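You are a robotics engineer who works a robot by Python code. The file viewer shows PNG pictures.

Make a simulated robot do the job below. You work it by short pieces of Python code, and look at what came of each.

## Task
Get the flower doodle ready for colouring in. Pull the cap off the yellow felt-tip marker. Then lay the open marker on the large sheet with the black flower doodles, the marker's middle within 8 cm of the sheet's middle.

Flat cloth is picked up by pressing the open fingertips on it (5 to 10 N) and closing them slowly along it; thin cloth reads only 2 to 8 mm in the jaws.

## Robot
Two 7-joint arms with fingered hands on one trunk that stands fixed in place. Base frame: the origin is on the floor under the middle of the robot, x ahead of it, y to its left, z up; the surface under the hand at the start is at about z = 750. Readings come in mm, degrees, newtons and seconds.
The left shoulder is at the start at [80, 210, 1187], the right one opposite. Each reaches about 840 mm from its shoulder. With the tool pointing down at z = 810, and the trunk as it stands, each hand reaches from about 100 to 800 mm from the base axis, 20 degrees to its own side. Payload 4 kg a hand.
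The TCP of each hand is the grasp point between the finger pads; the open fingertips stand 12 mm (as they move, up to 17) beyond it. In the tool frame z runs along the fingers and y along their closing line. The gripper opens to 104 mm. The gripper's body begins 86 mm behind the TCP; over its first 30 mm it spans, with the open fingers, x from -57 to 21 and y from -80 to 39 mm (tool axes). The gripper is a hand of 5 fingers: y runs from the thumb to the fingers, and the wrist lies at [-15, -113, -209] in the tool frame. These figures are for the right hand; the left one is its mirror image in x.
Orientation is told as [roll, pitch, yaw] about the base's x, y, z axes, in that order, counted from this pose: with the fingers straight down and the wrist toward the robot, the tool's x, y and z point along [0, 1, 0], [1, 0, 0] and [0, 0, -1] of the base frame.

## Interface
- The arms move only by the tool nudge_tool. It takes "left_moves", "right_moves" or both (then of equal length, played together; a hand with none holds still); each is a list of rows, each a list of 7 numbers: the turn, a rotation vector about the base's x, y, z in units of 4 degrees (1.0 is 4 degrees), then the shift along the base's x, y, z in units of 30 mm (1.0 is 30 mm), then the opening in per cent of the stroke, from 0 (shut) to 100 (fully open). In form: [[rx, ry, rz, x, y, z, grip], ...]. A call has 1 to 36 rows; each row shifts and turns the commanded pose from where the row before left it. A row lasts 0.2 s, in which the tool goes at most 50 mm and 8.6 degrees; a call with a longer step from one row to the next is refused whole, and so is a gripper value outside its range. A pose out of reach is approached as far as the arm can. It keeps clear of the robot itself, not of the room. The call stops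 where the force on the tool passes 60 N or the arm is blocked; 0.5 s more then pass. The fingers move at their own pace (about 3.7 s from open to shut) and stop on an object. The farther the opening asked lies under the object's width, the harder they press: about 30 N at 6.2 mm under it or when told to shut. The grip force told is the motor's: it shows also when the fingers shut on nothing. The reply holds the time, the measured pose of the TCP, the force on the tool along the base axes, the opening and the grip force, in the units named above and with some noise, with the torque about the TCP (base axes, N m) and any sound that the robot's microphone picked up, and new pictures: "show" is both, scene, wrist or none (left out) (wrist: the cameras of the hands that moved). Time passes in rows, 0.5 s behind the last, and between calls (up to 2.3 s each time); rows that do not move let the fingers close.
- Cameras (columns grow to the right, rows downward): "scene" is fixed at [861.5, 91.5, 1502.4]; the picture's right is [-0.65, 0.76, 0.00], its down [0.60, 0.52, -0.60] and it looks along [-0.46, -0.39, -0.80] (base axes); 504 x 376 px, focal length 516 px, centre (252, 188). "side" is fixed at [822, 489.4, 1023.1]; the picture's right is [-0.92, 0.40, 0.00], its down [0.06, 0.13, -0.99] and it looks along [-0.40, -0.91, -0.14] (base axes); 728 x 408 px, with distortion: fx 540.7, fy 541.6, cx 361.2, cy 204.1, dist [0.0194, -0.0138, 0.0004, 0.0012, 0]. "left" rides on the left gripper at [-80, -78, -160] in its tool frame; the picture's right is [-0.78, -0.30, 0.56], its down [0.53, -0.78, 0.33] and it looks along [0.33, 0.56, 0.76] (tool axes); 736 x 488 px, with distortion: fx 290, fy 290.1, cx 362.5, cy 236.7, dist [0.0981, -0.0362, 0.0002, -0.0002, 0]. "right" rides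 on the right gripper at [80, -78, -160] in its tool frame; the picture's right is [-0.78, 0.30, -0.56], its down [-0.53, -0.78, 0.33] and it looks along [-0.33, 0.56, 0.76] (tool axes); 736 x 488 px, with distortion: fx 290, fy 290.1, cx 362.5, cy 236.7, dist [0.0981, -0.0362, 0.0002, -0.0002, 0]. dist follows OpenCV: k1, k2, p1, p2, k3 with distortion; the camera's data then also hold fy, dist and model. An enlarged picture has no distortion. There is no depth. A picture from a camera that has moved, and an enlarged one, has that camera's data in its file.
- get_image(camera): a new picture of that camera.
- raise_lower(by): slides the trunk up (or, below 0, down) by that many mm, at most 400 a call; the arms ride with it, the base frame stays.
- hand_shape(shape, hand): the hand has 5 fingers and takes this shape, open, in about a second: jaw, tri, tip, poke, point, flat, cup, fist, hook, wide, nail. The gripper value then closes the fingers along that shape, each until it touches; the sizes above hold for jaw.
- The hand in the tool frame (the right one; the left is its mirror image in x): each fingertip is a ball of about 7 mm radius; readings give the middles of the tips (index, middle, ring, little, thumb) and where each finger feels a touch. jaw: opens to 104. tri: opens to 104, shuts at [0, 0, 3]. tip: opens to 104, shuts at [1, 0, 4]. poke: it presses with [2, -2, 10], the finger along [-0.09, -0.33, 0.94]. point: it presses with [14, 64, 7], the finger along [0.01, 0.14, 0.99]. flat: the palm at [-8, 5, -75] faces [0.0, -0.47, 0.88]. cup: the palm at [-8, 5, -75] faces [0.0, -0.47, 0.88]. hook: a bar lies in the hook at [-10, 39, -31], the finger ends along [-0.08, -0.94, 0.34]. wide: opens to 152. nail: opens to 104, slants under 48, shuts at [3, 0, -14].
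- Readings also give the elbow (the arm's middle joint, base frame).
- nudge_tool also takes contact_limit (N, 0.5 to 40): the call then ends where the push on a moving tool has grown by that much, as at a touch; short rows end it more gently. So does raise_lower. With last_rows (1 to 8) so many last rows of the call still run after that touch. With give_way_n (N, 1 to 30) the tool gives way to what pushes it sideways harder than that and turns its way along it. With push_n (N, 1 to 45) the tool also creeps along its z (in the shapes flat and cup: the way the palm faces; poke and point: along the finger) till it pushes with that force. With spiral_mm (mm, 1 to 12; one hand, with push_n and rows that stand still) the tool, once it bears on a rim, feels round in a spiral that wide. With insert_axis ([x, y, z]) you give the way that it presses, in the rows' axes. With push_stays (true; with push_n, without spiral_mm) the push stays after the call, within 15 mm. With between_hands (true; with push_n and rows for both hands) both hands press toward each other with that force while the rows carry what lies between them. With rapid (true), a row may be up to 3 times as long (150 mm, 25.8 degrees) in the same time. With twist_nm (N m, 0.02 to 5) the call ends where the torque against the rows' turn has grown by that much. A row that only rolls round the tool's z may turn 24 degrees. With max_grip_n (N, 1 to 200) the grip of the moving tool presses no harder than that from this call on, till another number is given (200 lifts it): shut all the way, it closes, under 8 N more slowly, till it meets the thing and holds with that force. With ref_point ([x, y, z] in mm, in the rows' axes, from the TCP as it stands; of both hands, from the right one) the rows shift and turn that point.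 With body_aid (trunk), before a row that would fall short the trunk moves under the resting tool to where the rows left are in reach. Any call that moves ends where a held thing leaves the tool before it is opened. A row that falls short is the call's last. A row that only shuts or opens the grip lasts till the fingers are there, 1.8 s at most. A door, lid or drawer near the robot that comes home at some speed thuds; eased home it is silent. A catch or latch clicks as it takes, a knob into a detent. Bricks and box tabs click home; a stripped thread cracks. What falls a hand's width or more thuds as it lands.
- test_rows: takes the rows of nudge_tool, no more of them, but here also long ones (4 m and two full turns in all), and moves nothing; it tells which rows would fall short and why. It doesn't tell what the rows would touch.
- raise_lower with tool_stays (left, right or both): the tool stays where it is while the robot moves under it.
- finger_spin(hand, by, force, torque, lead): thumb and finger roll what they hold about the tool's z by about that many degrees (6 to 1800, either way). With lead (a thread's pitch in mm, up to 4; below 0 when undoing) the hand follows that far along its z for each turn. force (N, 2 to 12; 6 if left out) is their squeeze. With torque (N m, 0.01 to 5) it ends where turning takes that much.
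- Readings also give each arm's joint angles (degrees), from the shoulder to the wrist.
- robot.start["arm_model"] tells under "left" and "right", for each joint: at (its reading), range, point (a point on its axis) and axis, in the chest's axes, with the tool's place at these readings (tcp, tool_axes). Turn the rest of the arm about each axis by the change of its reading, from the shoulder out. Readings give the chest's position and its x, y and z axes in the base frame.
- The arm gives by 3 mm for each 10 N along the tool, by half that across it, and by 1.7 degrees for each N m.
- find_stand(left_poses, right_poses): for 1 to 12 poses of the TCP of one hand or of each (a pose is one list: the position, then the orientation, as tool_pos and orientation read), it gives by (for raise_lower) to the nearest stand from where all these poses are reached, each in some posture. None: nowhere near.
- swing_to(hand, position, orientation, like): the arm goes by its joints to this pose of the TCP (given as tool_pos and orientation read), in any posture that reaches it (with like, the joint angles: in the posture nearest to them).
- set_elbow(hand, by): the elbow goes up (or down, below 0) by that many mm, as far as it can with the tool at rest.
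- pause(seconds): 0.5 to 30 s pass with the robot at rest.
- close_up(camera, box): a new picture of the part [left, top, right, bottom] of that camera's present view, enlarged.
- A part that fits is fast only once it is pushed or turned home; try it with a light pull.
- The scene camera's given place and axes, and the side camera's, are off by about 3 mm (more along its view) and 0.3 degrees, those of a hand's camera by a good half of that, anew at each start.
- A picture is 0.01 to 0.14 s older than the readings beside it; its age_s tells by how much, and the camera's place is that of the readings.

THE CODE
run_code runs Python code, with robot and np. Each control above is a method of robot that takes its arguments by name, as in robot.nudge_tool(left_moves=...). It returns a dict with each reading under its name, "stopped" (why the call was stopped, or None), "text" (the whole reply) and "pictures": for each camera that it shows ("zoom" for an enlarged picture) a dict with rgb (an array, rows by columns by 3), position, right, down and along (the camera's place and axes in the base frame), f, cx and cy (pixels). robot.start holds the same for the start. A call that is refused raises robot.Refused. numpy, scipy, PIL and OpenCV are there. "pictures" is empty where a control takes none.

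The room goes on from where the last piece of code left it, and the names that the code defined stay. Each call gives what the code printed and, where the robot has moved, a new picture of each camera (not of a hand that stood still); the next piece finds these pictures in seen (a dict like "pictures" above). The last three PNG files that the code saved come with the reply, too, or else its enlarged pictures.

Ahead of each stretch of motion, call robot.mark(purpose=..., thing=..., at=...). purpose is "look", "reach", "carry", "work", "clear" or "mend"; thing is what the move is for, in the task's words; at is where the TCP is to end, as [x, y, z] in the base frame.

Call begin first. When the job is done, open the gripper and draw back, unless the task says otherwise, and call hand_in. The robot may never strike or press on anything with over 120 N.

Request:
begin()

```text
The code runs in /workdir/runs/start0.
clock: 0.0
left_tool_pos: [515.5, 1.1, 993.5]
left_orientation: [0.1, 0.1, 0.0]
left_contact_force: [0.2, -0.9, -0.4]
left_torque: [0.0, 0.0, 0.01]
left_gripper_width: 103.7
left_grip_force: 0.0
left_shape: jaw
left_fingertips: [[-6.4, 58.8, 2.7], [10.8, 58.5, 4.1], [28.5, 59.9, 0.0], [43.1, 56.8, -18.5], [0.0, -59.5, 2.2]]
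left_joint angles: [-26.5, 45.0, -6.0, 95.5, -15.1, -107.5, 23.2]
left_elbow: [256.6, 123.6, 958.6]
right_tool_pos: [348.9, -344.6, 935.2]
right_orientation: [0.0, 0.1, 0.1]
right_contact_force: [0.3, 0.4, -0.8]
right_torque: [0.02, 0.01, -0.01]
right_gripper_width: 103.5
right_grip_force: 0.1
right_shape: jaw
right_fingertips: [[5.6, 58.7, 2.6], [-11.3, 59.4, 3.5], [-27.9, 58.8, -0.2], [-42.6, 57.0, -18.5], [-0.2, -59.1, 2.6]]
right_joint angles: [33.6, 14.2, 11.5, 130.2, 25.0, -114.3, -29.0]
right_elbow: [124.3, -238.7, 890.8]
trunk travel left (down, up): [-562.0, 278.0]
chest position: [1.2, -1.3, 1187.5]
chest axes: [[1.0, -0.0002, -0.0021], [0.0002, 1.0, 0.0009], [0.0021, -0.0009, 1.0]]
at 0 s; pictures: scene, right, left, side
```

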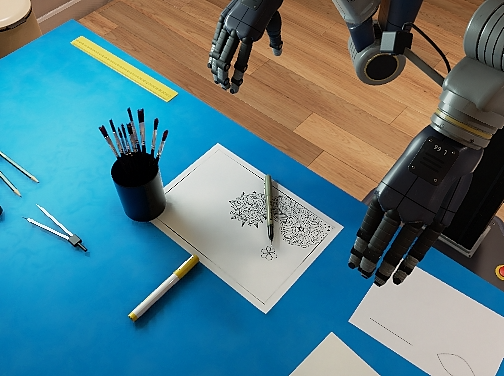

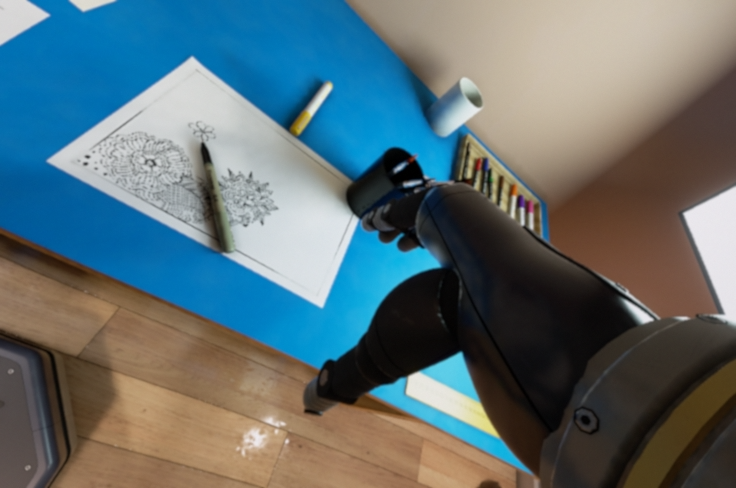

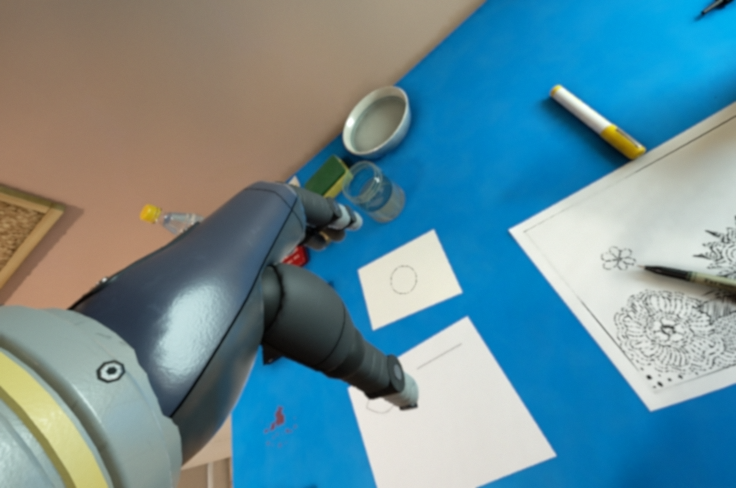

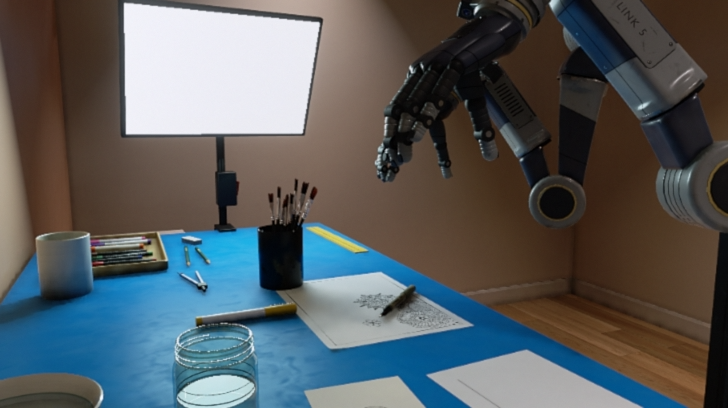

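```python
import json
print(robot.start.keys())
print(robot.start['arm_model'])
from PIL import Image
S=robot.start['pictures']
for k,v in S.items(): print(k,{a:b for a,b in v.items() if a!='rgb'})
z1=robot.close_up(camera='scene',box=[115,240,215,335])
z2=robot.close_up(camera='side',box=[185,280,310,350])
z3=robot.close_up(camera='left',box=[535,70,665,175])
for z in (z1,z2,z3):
    print({a:b for a,b in z['pictures']['zoom'].items() if a!='rgb'}, z['pictures']['zoom']['rgb'].shape)
```

```text
dict_keys(['stopped', 'text', 'clock', 'left_tool_pos', 'left_orientation', 'left_contact_force', 'left_torque', 'left_gripper_width', 'left_grip_force', 'left_shape', 'left_fingertips', 'left_joint angles', 'left_elbow', 'right_tool_pos', 'right_orientation', 'right_contact_force', 'right_torque', 'right_gripper_width', 'right_grip_force', 'right_shape', 'right_fingertips', 'right_joint angles', 'right_elbow', 'trunk travel left (down, up)', 'chest position', 'chest axes', 'pictures', 'arm_model'])
{'left': {'at': [-26.5, 45.0, -6.02, 95.53, -15.07, -107.48, 23.15], 'range': [[-107.0, 107.0], [-66.0, 124.0], [-147.0, 147.0], [2.0, 147.0], [-164.0, 164.0], [-115.0, 115.0], [-172.0, 172.0]], 'point': [[77.3, 211.1, 70.1], [77.5, 211.0, 0.1], [134.6, 182.6, -63.4], [256.1, 124.4, -225.7], [292.0, 95.5, -139.1], [397.6, 19.0, 17.9], [439.9, 19.0, -37.9]], 'axis': [[-0.0021, 0.0009, 1.0], [-0.4461, -0.895, -0.0002], [-0.6343, 0.3161, 0.7055], [-0.5099, -0.857, -0.0745], [-0.5172, 0.3746, -0.7695], [-0.3136, -0.9195, -0.2369], [-0.6043, 0.0008, 0.7968]], 'slides': [False, False, False, False, False, False, False], 'tcp': [511.7, 3.9, -191.0], 'tool_axes': [[0.0003, 1.0, -0.0007], [1.0, -0.0003, 0.0031], [0.0031, -0.0007, -1.0]]}, 'right': {'at': [33.62, 14.17, 11.54, 130.18, 24.96,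 -114.29, -28.99], 'range': [[-107.0, 107.0], [-66.0, 124.0], [-147.0, 147.0], [2.0, 147.0], [-164.0, 164.0], [-115.0, 115.0], [-172.0, 172.0]], 'point': [[77.3, -208.9, 70.4], [77.5, -209.0, 0.4], [96.0, -221.2, -86.8], [125.6, -236.0, -295.1], [150.8, -267.3, -205.7], [229.7, -357.3, -40.4], [272.0, -357.4, -96.2]], 'axis': [[0.0021, -0.0009, -1.0], [-0.5537, -0.8327, -0.0004], [0.2059, -0.1364, -0.969], [-0.7039, -0.7085, -0.0498], [0.3866, -0.441, 0.81], [-0.3867, -0.8748, -0.2917], [0.6041, -0.0013, -0.7969]], 'slides': [False, False, False, False, False, False, False], 'tcp': [343.8, -342.6, -249.3], 'tool_axes': [[0.0006, 1.0, -0.0012], [1.0, -0.0006, 0.0029], [0.0029, -0.0012, -1.0]]}}
scene {'position': array([ 861.5,   91.5, 1502.4]), 'right': array([-0.6521,  0.7581,  0.    ]), 'down': array([ 0.6049,  0.5204, -0.6028]), 'along': array([-0.4569, -0.3931, -0.7979]), 'f': 516.5, 'cx': 252.0, 'cy': 188.0, 'age_s': 0.047}
right {'position': array([ 270.8, -263.2, 1095.4]), 'right': array([ 0.296 , -0.776 ,  0.5571]), 'down': array([-0.7772, -0.5347, -0.3318]), 'along': array([ 0.5554, -0.3347, -0.7613]), 'f': 290.0, 'cx': 362.5, 'cy': 236.7, 'fy': 290.1, 'dist': array([ 0.0981, -0.0362,  0.0002, -0.0002,  0.    ]), 'model': 'radial', 'age_s': 0.046}
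left {'position': array([ 437.4,  -76.9, 1153.5]), 'right': array([-0.298 , -0.7749, -0.5574]), 'down': array([-0.7772,  0.536 , -0.3296]), 'along': array([ 0.5541,  0.335 , -0.7621]), 'f': 290.0, 'cx': 362.5, 'cy': 236.7, 'fy': 290.1, 'dist': array([ 0.0981, -0.0362,  0.0002, -0.0002,  0.    ]), 'model': 'radial', 'age_s': 0.017}
side {'position': array([ 822. ,  489.4, 1023.1]), 'right': array([-0.9161,  0.401 ,  0.    ]), 'down': array([ 0.0582,  0.1329, -0.9894]), 'along': array([-0.3968, -0.9064, -0.145 ]), 'f': 540.7, 'cx': 361.2, 'cy': 204.1, 'fy': 541.6, 'dist': array([ 0.0194, -0.0138,  0.0004,  0.0012,  0.    ]), 'model': 'radial', 'age_s': 0.038}
{'position': array([ 861.5,   91.5, 1502.4]), 'right': array([-0.6521,  0.7581,  0.    ]), 'down': array([ 0.6049,  0.5204, -0.6028]), 'along': array([-0.4569, -0.3931, -0.7979]), 'f': 2044.4, 'cx': 596.3, 'cy': -205.8, 'age_s': 0.047} (376, 504, 3)
{'position': array([ 822. ,  489.4, 1023.1]), 'right': array([-0.9161,  0.401 ,  0.    ]), 'down': array([ 0.0582,  0.1329, -0.9894]), 'along': array([-0.3968, -0.9064, -0.145 ]), 'f': 3154.0, 'cx': 1026.4, 'cy': -440.5, 'age_s': 0.038} (409, 728, 3)
{'position': array([ 437.4,  -76.9, 1153.5]), 'right': array([-0.298 , -0.7749, -0.5574]), 'down': array([-0.7772,  0.536 , -0.3296]), 'along': array([ 0.5541,  0.335 , -0.7621]), 'f': 1395.8, 'cx': -714.8, 'cy': 766.3, 'age_s': 0.017} (486, 736, 3)
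at 0 s; pictures: 002_zoom.png, 003_zoom.png, 004_zoom.png
```

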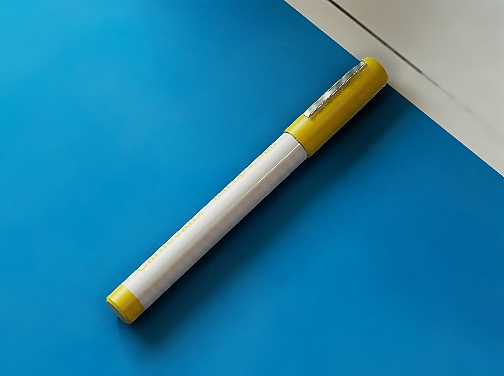

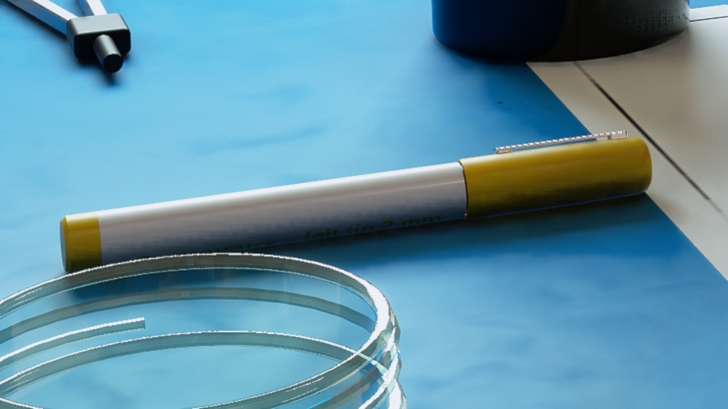

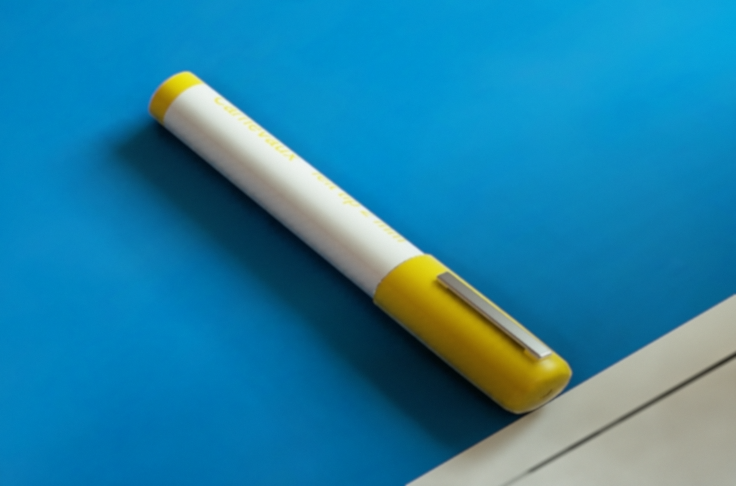

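```python
import cv2
from scipy.spatial.transform import Rotation as Rot
np.set_printoptions(precision=2,suppress=True,linewidth=160)
def ray(P,u,v):
    fx=P['f'];fy=P.get('fy',fx)
    if 'dist' in P:
        K=np.array([[fx,0,P['cx']],[0,fy,P['cy']],[0,0,1.]])
        x,y=cv2.undistortPoints(np.array([[[u,v]]],float),K,np.array(P['dist'],float))[0,0]
    else:
        x=(u-P['cx'])/fx;y=(v-P['cy'])/fy
    d=np.array(P['along'])+x*np.array(P['right'])+y*np.array(P['down'])
    return np.array(P['position'],float),d/np.linalg.norm(d)
def onz(P,u,v,z):
    o,d=ray(P,u,v);return o+d*(z-o[2])/d[2]
def tri(obs):
    A=np.zeros((3,3));b=np.zeros(3);R=[]
    for P,u,v in obs:
        o,d=ray(P,u,v);M=np.eye(3)-np.outer(d,d);A+=M;b+=M@o;R.append((o,M))
    p=np.linalg.solve(A,b)
    return p,np.array([np.linalg.norm(M@(p-o)) for o,M in R])
def proj(P,p):
    q=np.array(p,float)-P['position']
    x=q@P['right']/(q@P['along']);y=q@P['down']/(q@P['along'])
    if 'dist' in P:
        k1,k2,p1,p2,k3=P['dist'];r2=x*x+y*y;s=1+k1*r2+k2*r2*r2
        x,y=x*s+2*p1*x*y+p2*(r2+2*x*x),y*s+p1*(r2+2*y*y)+2*p2*x*y
    return np.array([P['cx']+P['f']*x,P['cy']+P.get('fy',P['f'])*y]).T
Z1,Z2,Z3=[z['pictures']['zoom'] for z in (z1,z2,z3)]
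print('tail',tri([(Z1,118,310),(Z2,64,245),(Z3,167,92)]))
print('capend',tri([(Z1,378,68),(Z2,648,164),(Z3,547,392)]))
print('seam',tri([(Z1,297,144),(Z2,464,188),(Z3,403,279)]))
# corners
print(tri([(S['scene'],265.5,313),(S['right'],193,56),(S['left'],509,230),(S['side'],332,349)]))
print(tri([(S['scene'],343.5,227),(S['right'],47,161),(S['left'],650,411),(S['side'],473,325)]))
print(tri([(S['scene'],218,143),(S['right'],323,307),(S['side'],381,272)]))
z4=robot.close_up(camera='scene',box=[100,100,360,320])
z5=robot.close_up(camera='right',box=[270,60,370,160])
z6=robot.close_up(camera='side',box=[240,170,490,360])
```

```text
tail (array([ 744.05, -250.12,  757.81]), array([2.69, 1.12, 1.94]))
capend (array([ 602.75, -249.46,  757.6 ]), array([1.75, 0.59, 1.37]))
seam (array([ 649.42, -249.45,  757.98]), array([1.94, 0.65, 1.52]))
(array([ 602.38, -101.86,  753.7 ]), array([2.8 , 1.08, 1.57, 1.57]))
(array([ 393.55, -101.81,  751.62]), array([2.09, 1.04, 1.9 , 1.9 ]))
(array([ 393.11, -398.35,  751.67]), array([1.91, 1.14, 1.37]))
at 0 s; pictures: 005_zoom.png, 006_zoom.png, 007_zoom.png
```

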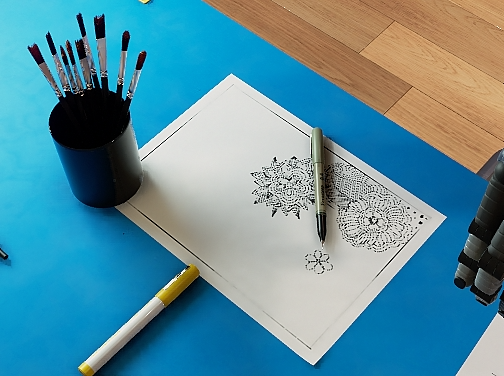

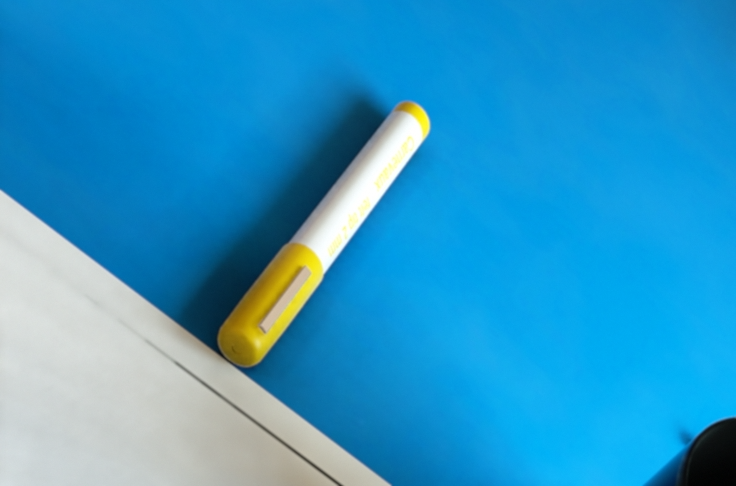

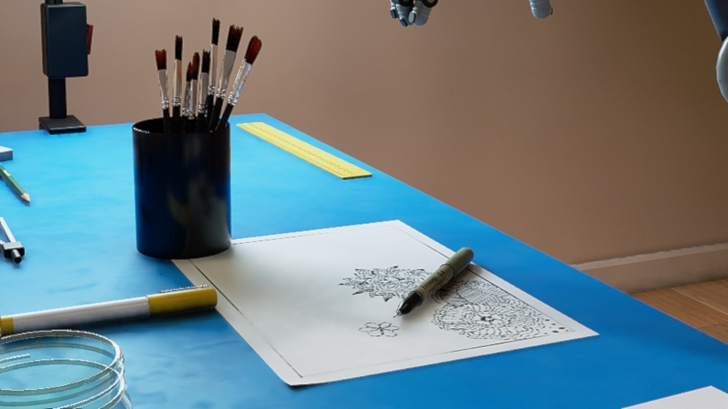

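```python
Z4,Z5,Z6=[z['pictures']['zoom'] for z in (z4,z5,z6)]
print('tail',tri([(Z1,118,310),(Z2,64,245),(Z3,167,92),(Z5,413,114)]))
print('capend',tri([(Z1,378,68),(Z2,648,164),(Z3,549,393),(Z5,235,350)]))
print('pen tip',tri([(Z4,323,248),(Z6,394,316),(S['left'],637,266)]))
print('pen end',tri([(Z4,317,129),(Z6,468,253),(S['right'],228,250)]))
print('cup top centre',tri([(Z4,90,117),(Z6,181,125)]))
print('brush tips',tri([(Z4,143,53),(Z6,258,37)]),tri([(Z4,99,15),(Z6,216,18)]),tri([(Z4,30,45),(Z6,160,50)]))
print('cup width', (230-133)/Z6['f']*np.dot(tri([(Z4,90,117),(Z6,181,125)])[0]-Z6['position'],Z6['along']))
for nm,P,a,b,p in [('barrel',Z3,(315,168),(276,218),[690,-250,758]),('cap',Z3,(470,278),(417,337),[630,-250,758]),('barrel',Z2,(400,171),(405,229),[665,-250,758]),('cap',Z2,(480,157),(484,217),[645,-250,758])]:
    print(nm,np.linalg.norm(np.subtract(a,b))/P['f']*np.dot(p-P['position'],P['along']))
print('white cup',tri([(S['side'],63,236),(S['right'],471,93)]))
print('jar',tri([(S['side'],214,339),(S['left'],365,183)]))
print('compass',onz(S['scene'],86,250,753),onz(S['scene'],25,218,753))
print('table edge',onz(S['scene'],73,20,750),onz(S['scene'],360,200,750))
print('table far edge',onz(S['left'],400,78,750),onz(S['left'],485,3,750), onz(S['side'],2,300,750))
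print('small sheet',[onz(S['left'],u,v,750) for u,v in [(433,230),(462,292),(373,329),(358,270)]])
Image.fromarray(S['side']['rgb']).resize((1456,816),Image.LANCZOS).save('a.png')
z=robot.close_up(camera='scene',box=[320,100,504,300]);Image.fromarray(z['pictures']['zoom']['rgb']).resize((1008,752),Image.LANCZOS).save('b.png')
z=robot.close_up(camera='side',box=[340,0,600,200]);Image.fromarray(z['pictures']['zoom']['rgb']).save('c.png')
```

```text
tail (array([ 744.09, -249.34,  758.63]), array([2.96, 1.59, 1.37, 0.93]))
capend (array([ 602.55, -248.7 ,  757.86]), array([2.23, 0.71, 0.58, 1.42]))
pen tip (array([ 503.51, -173.21,  754.61]), array([0.88, 1.09, 1.17]))
pen end (array([ 396.66, -267.48,  759.38]), array([3.27, 1.82, 2.45]))
cup top centre (array([ 582.48, -401.49,  848.34]), array([1.35, 1.35]))
brush tips (array([ 530.16, -367.95,  919.4 ]), array([0.24, 0.24])) (array([ 539.43, -422.75,  932.23]), array([7.66, 7.66])) (array([ 581.71, -471.26,  900.  ]), array([0.15, 0.15]))
cup width 77.1379210116099
barrel 17.41734801114246
cap 19.895093161319874
barrel 14.22946673448061
cap 14.849603414582717
white cup (array([ 918.45, -487.78,  845.84]), array([0.05, 0.05]))
jar (array([755.88,  25.82, 835.54]), array([4.2, 4.2]))
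compass [ 711.06 -403.03  753.  ] [ 739.88 -534.77  753.  ]
table edge [ 326.85 -940.03  750.  ] [ 324.75 -114.68  750.  ]
table far edge [1009.51 -106.74  750.  ] [1003.61 -289.42  750.  ] [1010.01 -493.14  750.  ]
small sheet [array([664.23, -15.49, 750.  ]), array([559.77,  -7.77, 750.  ]), array([573.35, 139.93, 750.  ]), array([676.89, 131.39, 750.  ])]
at 0 s; pictures: a.png, b.png, c.png
```

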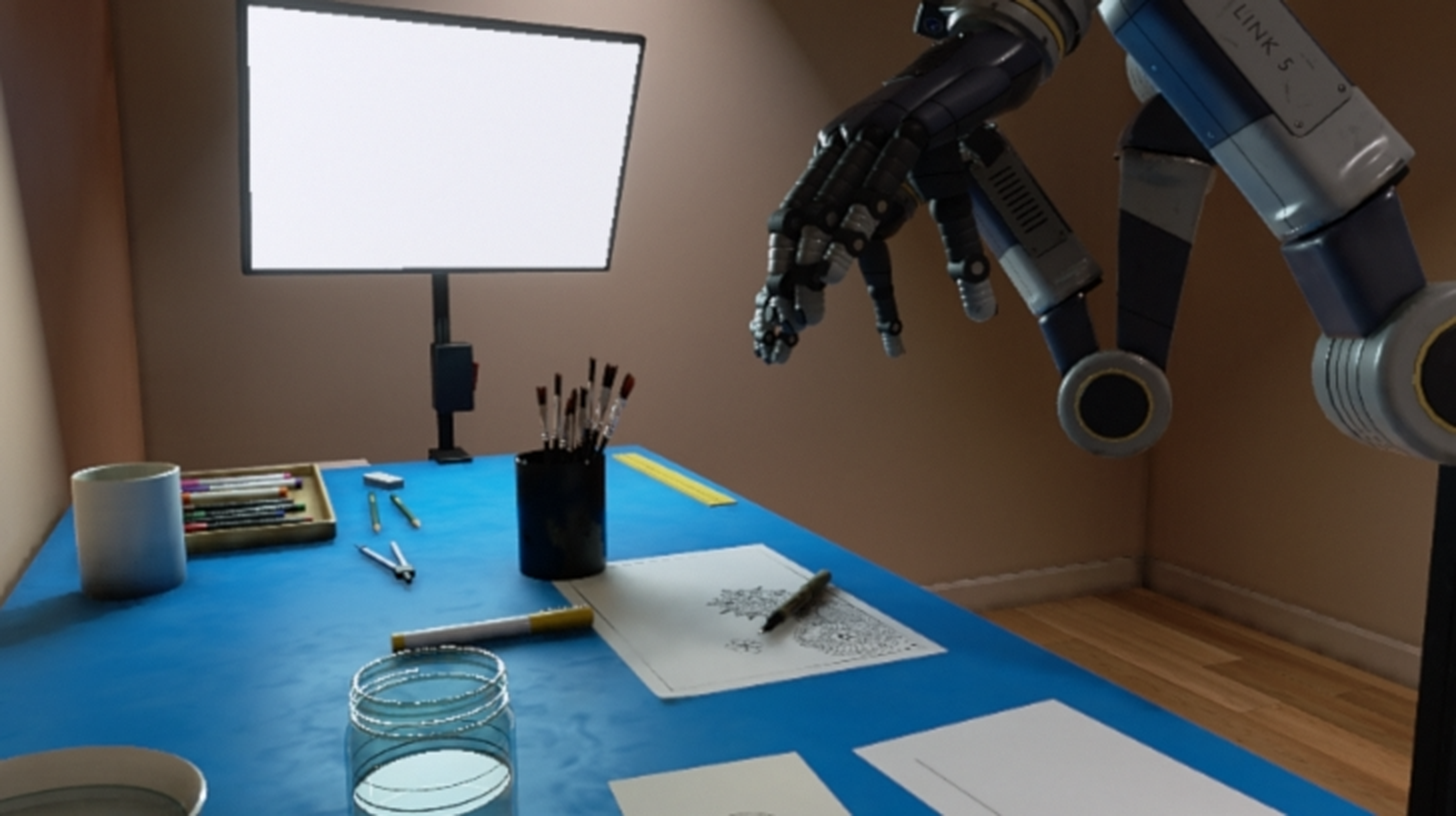

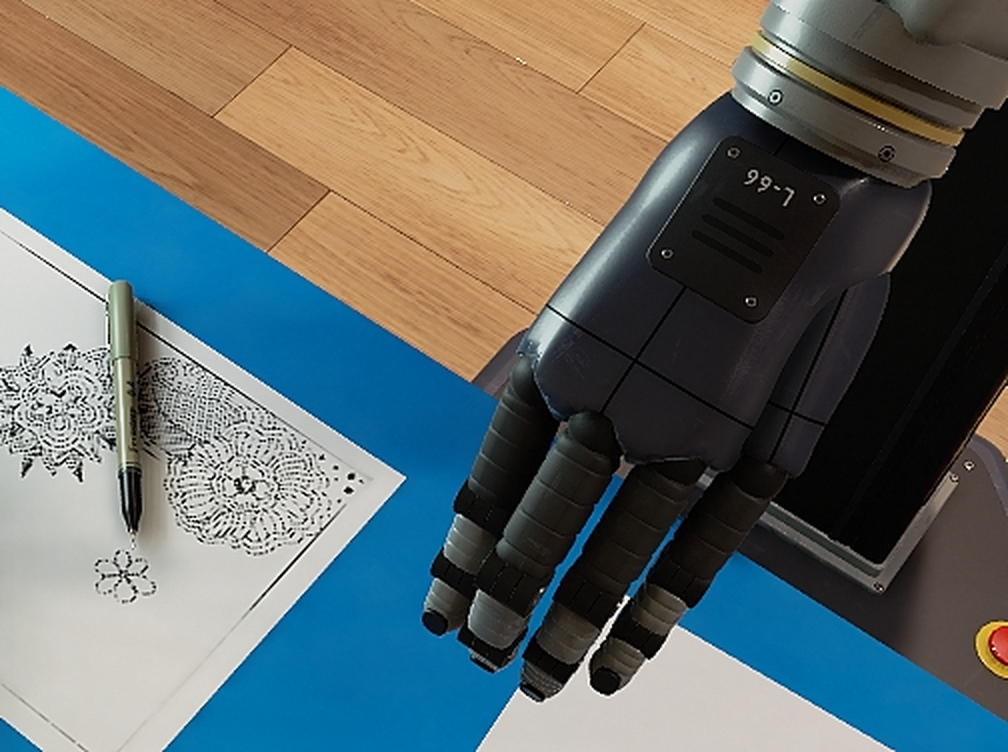

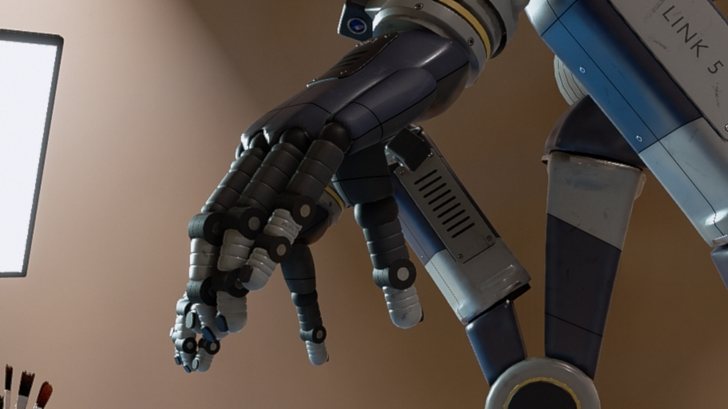

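```python
R0=np.array([[0,1,0],[1,0,0],[0,0,-1.]]).T
def ori2R(o): return Rot.from_euler('xyz',o,degrees=True).as_matrix()@R0
def R2ori(R): return Rot.from_matrix(R@R0.T).as_euler('xyz',degrees=True)
def mkR(yaw,spin=0,lean=0):
    # spin: about tool x (marker axis); lean: about tool y
    return ori2R([0,0,yaw])@Rot.from_euler('x',spin,degrees=True).as_matrix()@Rot.from_euler('y',lean,degrees=True).as_matrix()
def pose(p,R): return [float(x) for x in list(p)+list(R2ori(R))]
for nm,h,p,R in [('R cap yaw-90','right',[637,-249,762],mkR(-90)),('R cap yaw-90 lean3','right',[637,-249,762],mkR(-90,0,3)),
                 ('R barrel yaw90','right',[695,-249,762],mkR(90)),('L barrel yaw-90','left',[695,-249,762],mkR(-90)),
                 ('L place','left',[525,-245,762],mkR(-45)),('R cap down','right',[430,-450,762],mkR(-10))]:
    try:
        r=robot.find_stand(**{h+'_poses':[pose(p,R)]});print(nm,R[:,2],R2ori(R),r['text'])
    except robot.Refused as e: print(nm,e)
from scipy.interpolate import CubicSpline, PchipInterpolator
from scipy.spatial.transform import Slerp
from math import comb
def ease(n):
    t=np.linspace(0,1,n+1);v=np.minimum(1,np.minimum(t[1:]+t[:-1],2-t[1:]-t[:-1])/2/0.22+0.08)
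    s=np.r_[0,np.cumsum(v)];return s/s[-1]
def bez(pts,s):
    pts=np.array(pts,float);n=len(pts)-1
    return sum(comb(n,i)*((1-s)**(n-i)*s**i)[:,None]*pts[i] for i in range(n+1))
def path(pts,Ra,Rb,n,r0=0,r1=1):
    s=ease(n);P=bez(pts,s)
    sl=Slerp([0,1],Rot.from_matrix([Ra,Rb]));Rs=sl(np.clip((s-r0)/(r1-r0),0,1)).as_matrix()
    return P,Rs
def rows(P,Rs,g):
    n=len(P)-1;g=np.broadcast_to(g,(n,))
    return [[*map(float,Rot.from_matrix(Rs[i+1]@Rs[i].T).as_rotvec(degrees=True)/4),*map(float,(P[i+1]-P[i])/30),float(g[i])] for i in range(n)]
st=robot.start
pR=np.array(st['right_tool_pos']);RR=ori2R(st['right_orientation'])
pL=np.array(st['left_tool_pos']);RL=ori2R(st['left_orientation'])
Rg=mkR(-90,0,3)
P,Rs=path([pR,[400,-230,945],[620,-215,900],[637,-249,800]],RR,Rg,18)
def handpts(side):
    pts=[]
    for x in (-50,-30,-10,14):
        for y,z in [(59,3),(66,-25),(55,-60),(25,-90),(-10,-110),(-45,-130)]: pts.append((x,y,z,12))
    for y,z in [(-60,2),(-55,-40),(-45,-80)]: pts.append((0,y,z,14))
    pts+= [(-15,-70,-152,48),(-15,-113,-209,58),(80,-78,-160,28),(40,-78,-160,20)]
    pts=np.array(pts,float)
    if side=='left': pts[:,0]*=-1
    return pts
def cupclear(p,R,side):
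    H=handpts(side);W=p+H[:,:3]@R.T
    rr=np.hypot(W[:,0]-582,W[:,1]+401)
    rad=np.interp(W[:,2],[750,848,925],[40,40,72])
    d=np.hypot(np.maximum(rr-rad,0),np.maximum(W[:,2]-935,0))-H[:,3]
    return d.min()
print([round(cupclear(p,R,'right')) for p,R in zip(P,Rs)])
rw=rows(P,Rs,35)
print(np.abs(np.linalg.norm(np.array(rw)[:,:3],axis=1)*4).max(),(np.linalg.norm(np.array(rw)[:,3:6],axis=1)*30).max())
r=robot.test_rows(right_moves=rw+[[0,0,0,0,0,-38/30,35]]);print(r)
```

```text
R cap yaw-90 [ 0.  0. -1.] [  0.   0. -90.] by: -200.0
R cap yaw-90 lean3 [ 0.05  0.   -1.  ] [  3.   0. -90.] by: -200.0
R barrel yaw90 [ 0.  0. -1.] [ 0.  0. 90.] by: None
L barrel yaw-90 [ 0.  0. -1.] [  0.   0. -90.] by: None
L place [ 0.  0. -1.] [  0.   0. -45.] by: -200.0
R cap down [ 0.  0. -1.] [  0.   0. -10.] by: 0.0
[86, 86, 83, 79, 71, 61, 50, 38, 27, 18, 12, 12, 15, 17, 24, 31, 35, 34, 34]
6.140284187673535 28.217389533494867
{'stopped': None, 'text': 'every row is in reach\nright fingertips at the last pose, as now bent (base frame): [[641.0, -306.0, 760.0], [624.0, -307.0, 758.0], [607.0, -307.0, 761.0], [591.0, -305.0, 780.0], [635.0, -189.0, 761.0]]', 'every row is in reach': '', 'right fingertips at the last pose, as now bent (base frame)': [[641.0, -306.0, 760.0], [624.0, -307.0, 758.0], [607.0, -307.0, 761.0], [591.0, -305.0, 780.0], [635.0, -189.0, 761.0]], 'pictures': {}}
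at 0 s; pictures: scene, side
```

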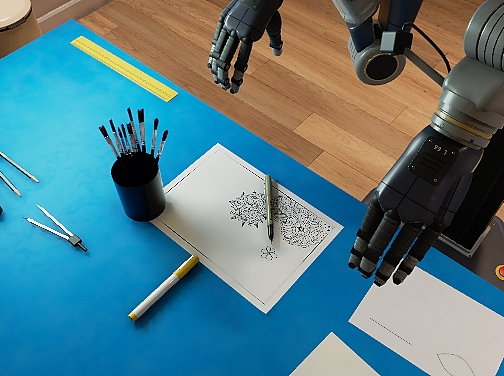

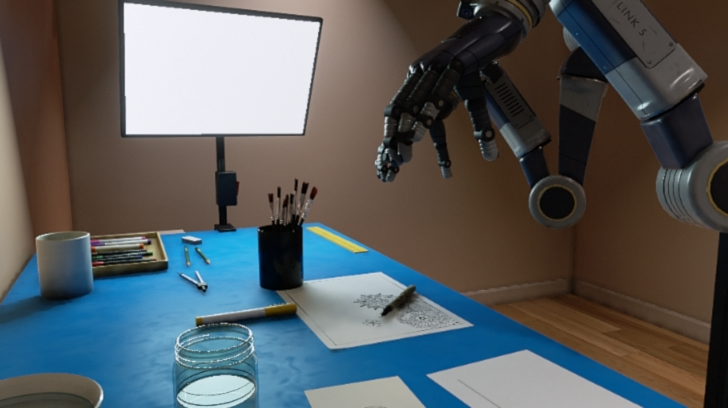

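```python
from scipy.optimize import least_squares
AM=robot.start['arm_model']
def fk(side,q,chest=None):
    m=AM[side];c=np.array(st['chest position']) if chest is None else np.array(chest)
    CA=np.array(st['chest axes']).T
    R=np.eye(3);t=np.zeros(3);pts=[]
    for i in range(7):
        p=np.array(m['point'][i]);a=np.array(m['axis'][i]);a=a/np.linalg.norm(a)
        pts.append(R@p+t)
        Ri=Rot.from_rotvec(a*np.radians(q[i]-m['at'][i])).as_matrix()
        t=t+R@(p-Ri@p);R=R@Ri
    tcp=R@np.array(m['tcp'])+t;T=R@np.array(m['tool_axes']).T
    return c+CA@tcp,CA@T,c+np.array(pts)@CA.T
def ik(side,p,R,q0,chest=None):
    rg=np.array(AM[side]['range'])
    def f(q):
        t,T,_=fk(side,q,chest)
        return np.r_[t-p,300*Rot.from_matrix(T@R.T).as_rotvec(),0.02*(q-q0)]
    s=least_squares(f,np.clip(q0,rg[:,0]+.1,rg[:,1]-.1),bounds=(rg[:,0],rg[:,1]))
    return s.x,np.linalg.norm(s.fun[:6])
def follow(side,P,Rs,q,chest=None):
    out=[]
    for p,R in zip(P,Rs):
        q,e=ik(side,p,R,np.array(q,float),chest);out.append((q,e))
    return out
P,Rs=path([pR,[380,-205,945],[610,-200,890],[637,-249,800]],RR,Rg,18)
print([round(cupclear(p,R,'right')) for p,R in zip(P,Rs)])
o=follow('right',list(P)+[np.array([637,-249,762])],list(Rs)+[Rg],st['right_joint angles'])
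for q,e in o[::3]+o[-1:]: 
    _,_,J=fk('right',q);print(q,round(e,1),J[3],J[5])
qg=o[-1][0]
def armpts(side,q):
    t,T,J=fk(side,q);H=handpts(side);W=np.c_[t+H[:,:3]@T.T,H[:,3]]
    fa=[np.r_[J[3]+(J[5]-J[3])*s,52] for s in np.linspace(0,1,7)]
    ua=[np.r_[J[1]+(J[3]-J[1])*s,55] for s in np.linspace(0,1,7)]
    return np.r_[W,fa,ua]
def clear(A,B):
    D=np.linalg.norm(A[:,None,:3]-B[None,:,:3],axis=2)-A[:,None,3]-B[None,:,3]
    i=np.unravel_index(D.argmin(),D.shape);return round(D.min()),int(i[0]),int(i[1])
print([clear(armpts('right',q),armpts('left',st['left_joint angles'])) for q,e in o])
for yaw,sr,sl,pH in [(-45,30,-30,[500,-180,860]),(-45,-30,30,[500,-180,860]),(-30,30,-30,[500,-180,860]),(-30,-30,30,[500,-180,860]),(-20,-50,10,[490,-180,880]),(-20,50,-10,[490,-180,880]),(-30,45,-15,[490,-180,880]),(-10,50,-10,[490,-150,880])]:
    pH=np.array(pH,float);Rr=mkR(yaw,sr,3);Rl=mkR(yaw,sl,-3);a=mkR(yaw)[:,0]
    P1,R1=path([[637,-249,762],[637,-249,860],pH],Rg,Rr,8);qr,er=follow('right',P1,R1,qg)[-1]
    P2,R2=path([pL,pH+72*a],RL,Rl,8);ql,el=follow('left',P2,R2,st['left_joint angles'])[-1]
    A=armpts('right',qr);B=armpts('left',ql)
    print(yaw,sr,sl,'R',qr.round(),round(er),fk('right',qr)[2][[3,5]].round().tolist(),'L',ql.round(),round(el),fk('left',ql)[2][[3,5]].round().tolist(),clear(A,B),clear(A[27:],B[27:]))
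```

```text
[86, 86, 86, 84, 80, 73, 65, 55, 45, 36, 31, 30, 28, 29, 32, 36, 37, 35, 34]
[  33.29   14.43   11.17  129.21   24.48 -113.62  -28.98] 0.0 [ 127.33 -237.62  892.17] [ 235.81 -359.82 1144.61]
[  25.17   10.99    5.17  133.58   13.12 -109.17  -13.87] 0.0 [ 113.42 -224.64  889.3 ] [ 247.57 -307.98 1145.2 ]
[   8.84   14.11   -7.37  126.46  -13.18 -105.27   18.12] 0.0 [ 131.45 -221.09  891.81] [ 307.24 -218.68 1135.76]
[  -0.42   24.67  -10.71  105.28  -26.03 -104.2    44.26] 0.0 [ 185.94 -213.21  906.75] [ 398.27 -158.88 1112.63]
[  -5.34   36.82   -8.69   77.97  -31.13 -100.68   67.21] 0.0 [ 242.09 -198.05  935.54] [ 498.09 -129.02 1077.4 ]
[ -7.18  49.62  -5.17  47.11 -33.45 -94.57  89.68] 0.0 [ 292.71 -185.14  977.99] [ 582.8  -127.43 1032.22]
[ -6.98  55.87  -3.6   31.41 -33.97 -90.72 100.53] 0.0 [ 314.12 -182.76 1002.7 ] [ 611.04 -135.51 1008.14]
[ -7.21  56.49  -3.67  23.05 -34.05 -84.43 105.05] 0.0 [ 315.96 -181.57 1005.25] [ 611.03 -135.51  970.14]
[(200, 29, 29), (192, 29, 29), (176, 29, 29), (150, 29, 29), (117, 29, 29), (83, 29, 29), (55, 29, 29), (38, 29, 29), (38, 29, 29), (13, 28, 29), (1, 28, 29), (7, 28, 29), (27, 28, 29), (47, 28, 21), (45, 28, 20), (47, 28, 19), (52, 28, 19), (57, 28, 19), (60, 28, 19), (63, 28, 18)]
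-45 30 -30 R [  -2.   35.    2.   85.   -5. -113.   45.] 0 [[235.0, -203.0, 931.0], [486.0, -202.0, 1097.0]] L [-18.  24. -12.  78.  31. -38. -25.] 0 [[177.0, 182.0, 905.0], [426.0, 32.0, 984.0]] (30, 20, 18) (63, 7, 2)
-45 -30 30 R [ -8.   8. -25.  98. -61. -84.  74.] 0 [[103.0, -215.0, 888.0], [339.0, -55.0, 984.0]] L [-33.  79.  -3.   4.   7. -77. -11.] 0 [[323.0, 51.0, 1113.0], [573.0, -115.0, 1097.0]] (30, 18, 20) (40, 1, 6)
-30 30 -30 R [  -0.   36.   -0.   83.   -1. -112.   32.] 0 [[240.0, -209.0, 934.0], [492.0, -205.0, 1097.0]] L [-24.  18. -13.  86.  -4. -36.  11.] 0 [[147.0, 183.0, 896.0], [374.0, 6.0, 984.0]] (30, 20, 18) (35, 7, 2)
-30 -30 30 R [ -3.  -2. -21. 106. -55. -63.  61.] 0 [[52.0, -219.0, 888.0], [312.0, -101.0, 984.0]] L [-32.  67.  -2.  27.   4. -87.   5.] 0 [[306.0, 66.0, 1053.0], [554.0, -98.0, 1097.0]] (30, 18, 20) (38, 2, 7)
-20 -50 10 R [ -4. -16. -16. 106. -89. -37.  87.] 0 [[-21.0, -223.0, 904.0], [263.0, -125.0, 927.0]] L [-33.  45.  -6.  70.  -2. -88.  19.] 0 [[246.0, 104.0, 962.0], [452.0, -62.0, 1105.0]] (30, 18, 20) (50, 2, 7)
-20 50 -10 R [ -23.   60.   55.   63.  -45. -115.   -3.] 0 [[305.0, -98.0, 1025.0], [562.0, -234.0, 1101.0]] L [-31.  30. -11.  86.  -9. -71.  23.] 0 [[195.0, 144.0, 918.0], [384.0, -37.0, 1065.0]] (-57, 33, 29) (-57, 6, 2)
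-30 45 -15 R [ -24.   55.   52.   71.  -39. -115.    6.] 0 [[289.0, -98.0, 1004.0], [535.0, -236.0, 1107.0]] L [-27.  28. -10.  86.   0. -62.  10.] 0 [[190.0, 156.0, 914.0], [397.0, -14.0, 1052.0]] (-45, 33, 29) (-45, 6, 2)
-10 50 -10 R [  17.   56.  -41.   60.   43. -115.   34.] 0 [[304.0, -293.0, 1007.0], [571.0, -191.0, 1101.0]] L [-31.  26. -11.  92. -17. -76.  32.] 0 [[179.0, 153.0, 910.0], [361.0, -28.0, 1065.0]] (30, 20, 18) (45, 7, 2)
at 0 s; pictures: none, as the robot has not moved
```

```python
from scipy.optimize import minimize
Lp=armpts('left',st['left_joint angles'])
def hw(p,R,side):
    H=handpts(side);return np.c_[p+H[:,:3]@R.T,H[:,3]]
Rg=mkR(-90,0,2)
pHov=np.array([628,-249,795.])
def ev(x):
    P,Rs=path([pR,x[:3],x[3:6],pHov],RR,Rg,18,x[6]/300,1)
    c=min(cupclear(p,R,'right') for p,R in zip(P[:-3],Rs))
    l=min((np.linalg.norm(hw(p,R,'right')[:,None,:3]-Lp[None,:,:3],axis=2)-hw(p,R,'right')[:,None,3]-Lp[None,:,3]).min() for p,R in zip(P,Rs))
    return c,l,np.linalg.norm(np.diff(P,axis=0),axis=1).sum(),P[:,2].min()
for x in ([400,-250,870,600,-225,840,0],[400,-240,860,600,-220,830,0],[400,-240,860,600,-220,830,20],[390,-230,850,590,-215,835,0],[390,-250,860,590,-205,840,0]):
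    print(x,np.round(ev(np.array(x,float))))
```

```text
[400, -250, 870, 600, -225, 840, 0] [ 25.  49. 344. 795.]
[400, -240, 860, 600, -220, 830, 0] [ 32.  51. 348. 795.]
[400, -240, 860, 600, -220, 830, 20] [ 30.  53. 348. 795.]
[390, -230, 850, 590, -215, 835, 0] [ 36.  49. 355. 795.]
[390, -250, 860, 590, -205, 840, 0] [ 37.  46. 352. 795.]
at 0 s; pictures: none, as the robot has not moved
```

```python
robot.mark(purpose='reach',thing='cap of the yellow felt-tip marker',at=[628,-249,762])
r=robot.hand_shape(shape='tri',hand='right')
print(r['right_fingertips'])
P,Rs=path([pR,[390,-235,855],[595,-215,838],pHov],RR,Rg,18)
rw=rows(P,Rs,36)
print(robot.test_rows(right_moves=rw)['text'])
r=robot.nudge_tool(right_moves=rw)
print(r['text'])
cR=(pHov.copy(),Rg.copy())
```

```text
[[8.2, 58.4, 2.6], [-9.1, 58.7, 4.4], [-25.5, -8.5, -49.7], [-35.5, -10.3, -56.0], [-0.2, -59.1, 2.6]]
every row is in reach
right fingertips at the last pose, as now bent (base frame): [[634.0, -306.0, 793.0], [617.0, -307.0, 792.0], [599.0, -240.0, 845.0], [588.0, -238.0, 851.0], [626.0, -189.0, 794.0]]
clock: 5.8
left_tool_pos: [515.5, 1.5, 993.6]
left_orientation: [0.1, 0.1, 0.0]
left_contact_force: [-0.3, 0.2, 0.0]
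left_torque: [0.02, 0.03, -0.04]
left_gripper_width: 103.7
left_grip_force: 0.1
left_shape: jaw
left_fingertips: [[-6.4, 58.8, 2.7], [10.8, 58.5, 4.1], [28.5, 59.9, 0.0], [43.1, 56.8, -18.5], [0.0, -59.5, 2.2]]
left_joint angles: [-26.6, 45.0, -6.1, 95.7, -15.1, -107.7, 23.2]
left_elbow: [257.4, 122.8, 962.7]
right_tool_pos: [625.5, -247.6, 796.0]
right_orientation: [1.8, -0.2, -90.0]
right_contact_force: [0.2, -0.5, -0.2]
right_torque: [-0.02, 0.0, 0.02]
right_gripper_width: 36.2
right_grip_force: 0.1
right_shape: tri
right_fingertips: [[8.0, 25.4, 3.4], [-9.7, 26.0, 4.5], [-24.8, -6.6, -54.8], [-35.7, -7.8, -62.1], [-1.9, -27.5, 2.9]]
right_joint angles: [-7.0, 52.8, -3.8, 36.6, -33.9, -93.7, 99.0]
right_elbow: [305.7, -181.6, 989.4]
right joints allow a turn about the tool's z of: [20.0, -180.0]
trunk travel left (down, up): [-562.0, 278.0]
chest position: [3.0, -0.5, 1186.6]
chest axes: [[1.0, 0.0, -0.0031], [0.0, 1.0, 0.0004], [0.0031, -0.0004, 1.0]]
at 6 s; pictures: scene, right, side
```

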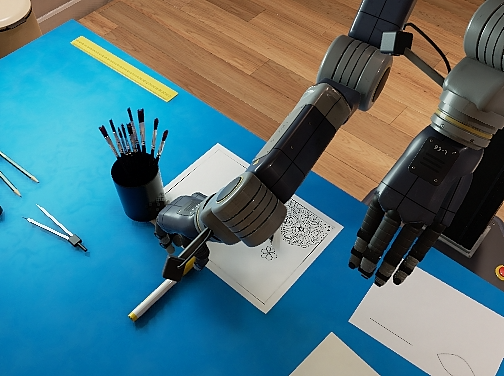

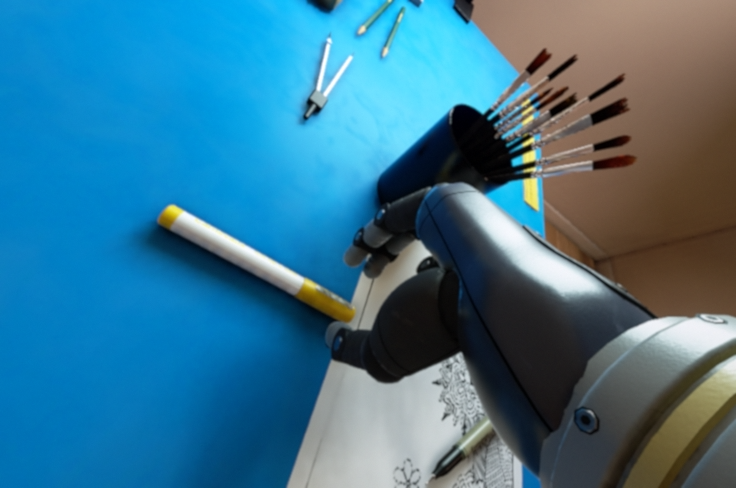

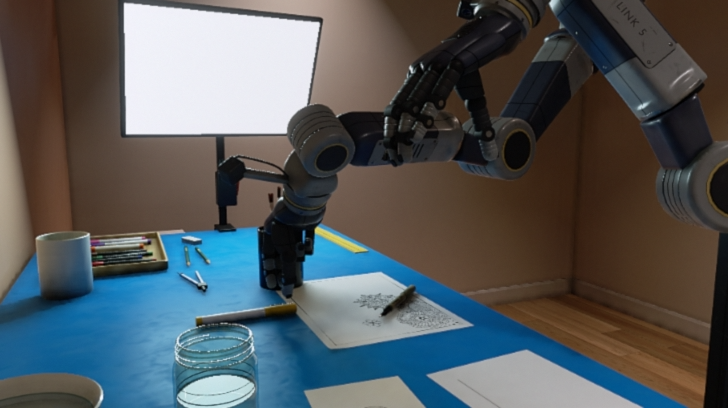

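```python
za=robot.close_up(camera='right',box=[140,180,420,380])
print(za.keys())
ZA=za['pictures']['zoom'];print({a:b for a,b in ZA.items() if a!='rgb'})
zb=robot.close_up(camera='side',box=[220,225,350,335]);ZB=zb['pictures']['zoom']
for p in ([744,-249.3,758],[649.4,-249,758.3],[602.5,-248.7,758.3]): print(proj(ZA,p))
```

```text
dict_keys(['stopped', 'text', '2.48 times; it has an f, cx and cy of its own', 'pictures'])
{'position': array([ 700.2, -170. ,  957.9]), 'right': array([-0.79, -0.29,  0.53]), 'down': array([-0.52,  0.78, -0.35]), 'along': array([-0.31, -0.56, -0.77]), 'f': 719.0, 'cx': 561.3, 'cy': 139.4, 'age_s': 0.023}
[99.92 82.97]
[415.58 258.26]
[541.8  329.07]
at 6 s; pictures: 022_zoom.png, 023_zoom.png
```

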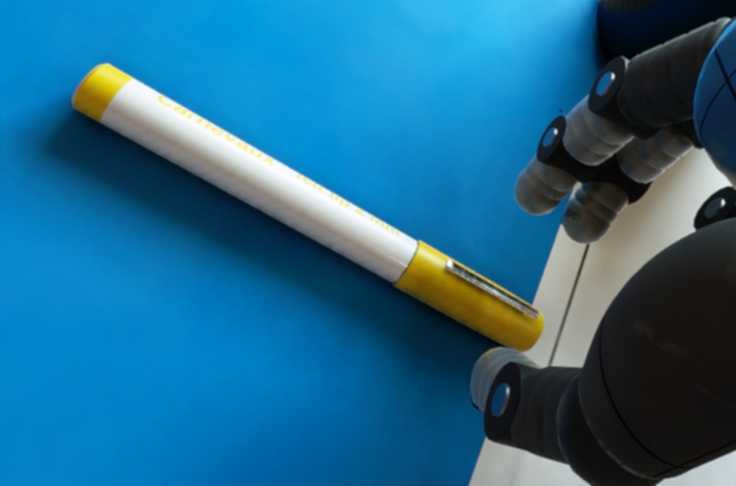

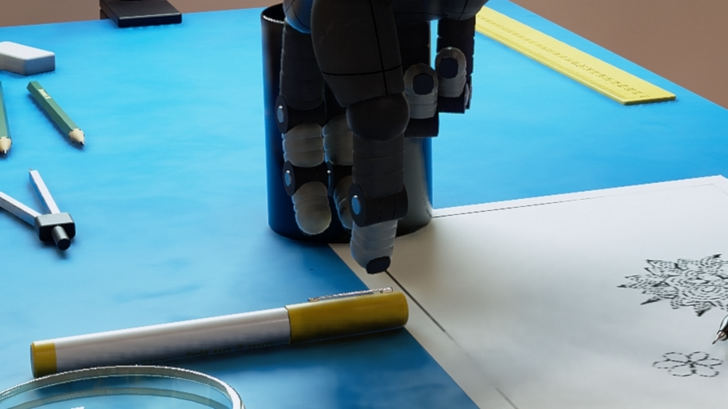

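```python
for nm,a,b in [('tail',(106,62),(72,106)),('barrel at seam',(418,241),(391,282)),('cap seam',(420,239),(391,285)),('cap end',(545,314),(527,352))]:
    m=np.add(a,b)/2;p=onz(ZA,*m,758);
    da,db=ray(ZA,*a)[1],ray(ZA,*b)[1]
    # diameter from tangent planes containing x axis
    na=np.cross(da,[1,0,0]);nb=np.cross(db,[1,0,0]);na/=np.linalg.norm(na);nb/=np.linalg.norm(nb)
    print(nm,p,abs((p-ZA['position'])@na)+abs((p-ZA['position'])@nb))
print('tail',tri([(ZA,89,84),(Z2,64,245),(Z3,167,92),(Z5,413,114)]))
print('seam',tri([(ZA,405.5,262),(Z2,464,188),(Z3,403,279),(Z5,307,260)]))
pm=np.array(r['right_tool_pos']);Rm=ori2R(r['right_orientation'])
for t in np.array(r['right_fingertips'])[[0,1,4]]:
    w=pm+Rm@t;print(w,proj(ZA,w),proj(ZB,w))
print(tri([(ZA,536,192),(ZB,314,217)]),tri([(ZA,585,221),(ZB,352,214)]))
```

```text
tail [ 745.74 -247.65  758.  ] 13.55182688706425
barrel at seam [ 651.96 -246.59  758.  ] 13.945519343173892
cap seam [ 651.62 -246.6   758.  ] 15.475839135223584
cap end [ 603.86 -246.75  758.  ] 12.819230758209612
tail (array([ 745.29, -248.22,  757.73]), array([0.69, 0.51, 0.57, 0.78]))
seam (array([ 650.75, -247.87,  757.92]), array([1.36, 0.66, 0.96, 1.49]))
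[ 633.6  -273.01  792.94] [543.23 184.26] [311.94 213.3 ]
[ 615.95 -273.62  791.29] [588.85 214.5 ] [354.98 211.8 ]
[ 623.69 -220.11  792.95] [509.58 377.  ] [373.23 247.49]
(array([ 634.02, -270.01,  792.2 ]), array([0.5, 0.5])) (array([ 617.37, -270.7 ,  791.7 ]), array([0.6, 0.6]))
at 6 s; pictures: none, as the robot has not moved
```

```python
def brief(r,hs=('left','right')):
    print('stopped',r['stopped'],'clock',r['clock'])
    for k,v in r.items():
        if k in('text','pictures','stopped','clock','chest axes') or k.startswith('trunk'):continue
        if any(k.startswith(h) for h in hs) or not (k.startswith('left') or k.startswith('right')): print(' ',k,v)
robot.mark(purpose='reach',thing='cap of the yellow felt-tip marker',at=[629,-248.4,761])
P=np.array([pm,[627,-248,791],[628.3,-248.3,786],[629,-248.4,781],[629,-248.4,776],[629,-248.4,771],[629,-248.4,767],[629,-248.4,764.5],[629,-248.4,763],[629,-248.4,762],[629,-248.4,761],[629,-248.4,760],[629,-248.4,759],[629,-248.4,758]])
rw=rows(P,[Rg]*len(P),27)
r=robot.nudge_tool(right_moves=rw,contact_limit=2.5)
brief(r,('right',))
zb=robot.close_up(camera='side',box=[220,255,340,335]);ZB=zb['pictures']['zoom']
za=robot.close_up(camera='right',box=[250,220,430,360]);ZA=za['pictures']['zoom']
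```

```text
stopped stopped in row 11 (right hand): the force on the tool changed by as much as was asked; the commanded pose now lies on the row's line, as far along as the tool got clock 8.6
  right_tool_pos [628.6, -248.0, 761.8]
  right_orientation [1.8, -0.2, -90.0]
  right_contact_force [0.5, 0.3, -0.6]
  right_torque [0.0, 0.0, 0.0]
  right_gripper_width 30.1
  right_grip_force 0.0
  right_shape tri
  right_fingertips [[8.9, 20.1, 3.3], [-9.3, 20.6, 3.6], [-24.8, -6.6, -54.8], [-36.5, -7.9, -60.4], [0.1, -21.9, 2.1]]
  right_joint angles [-7.2, 54.0, -3.8, 28.1, -33.8, -87.6, 103.1]
  right_elbow [309.9, -181.1, 995.4]
  right joints allow a turn about the tool's z of [10.0, -170.0]
  chest position [3.0, -0.5, 1186.6]
  stopped in row 11 (right hand) the force on the tool changed by as much as was asked; the commanded pose now lies on the row's line, as far along as the tool got
at 9 s; pictures: scene, right, side, 025_zoom.png, 026_zoom.png
```

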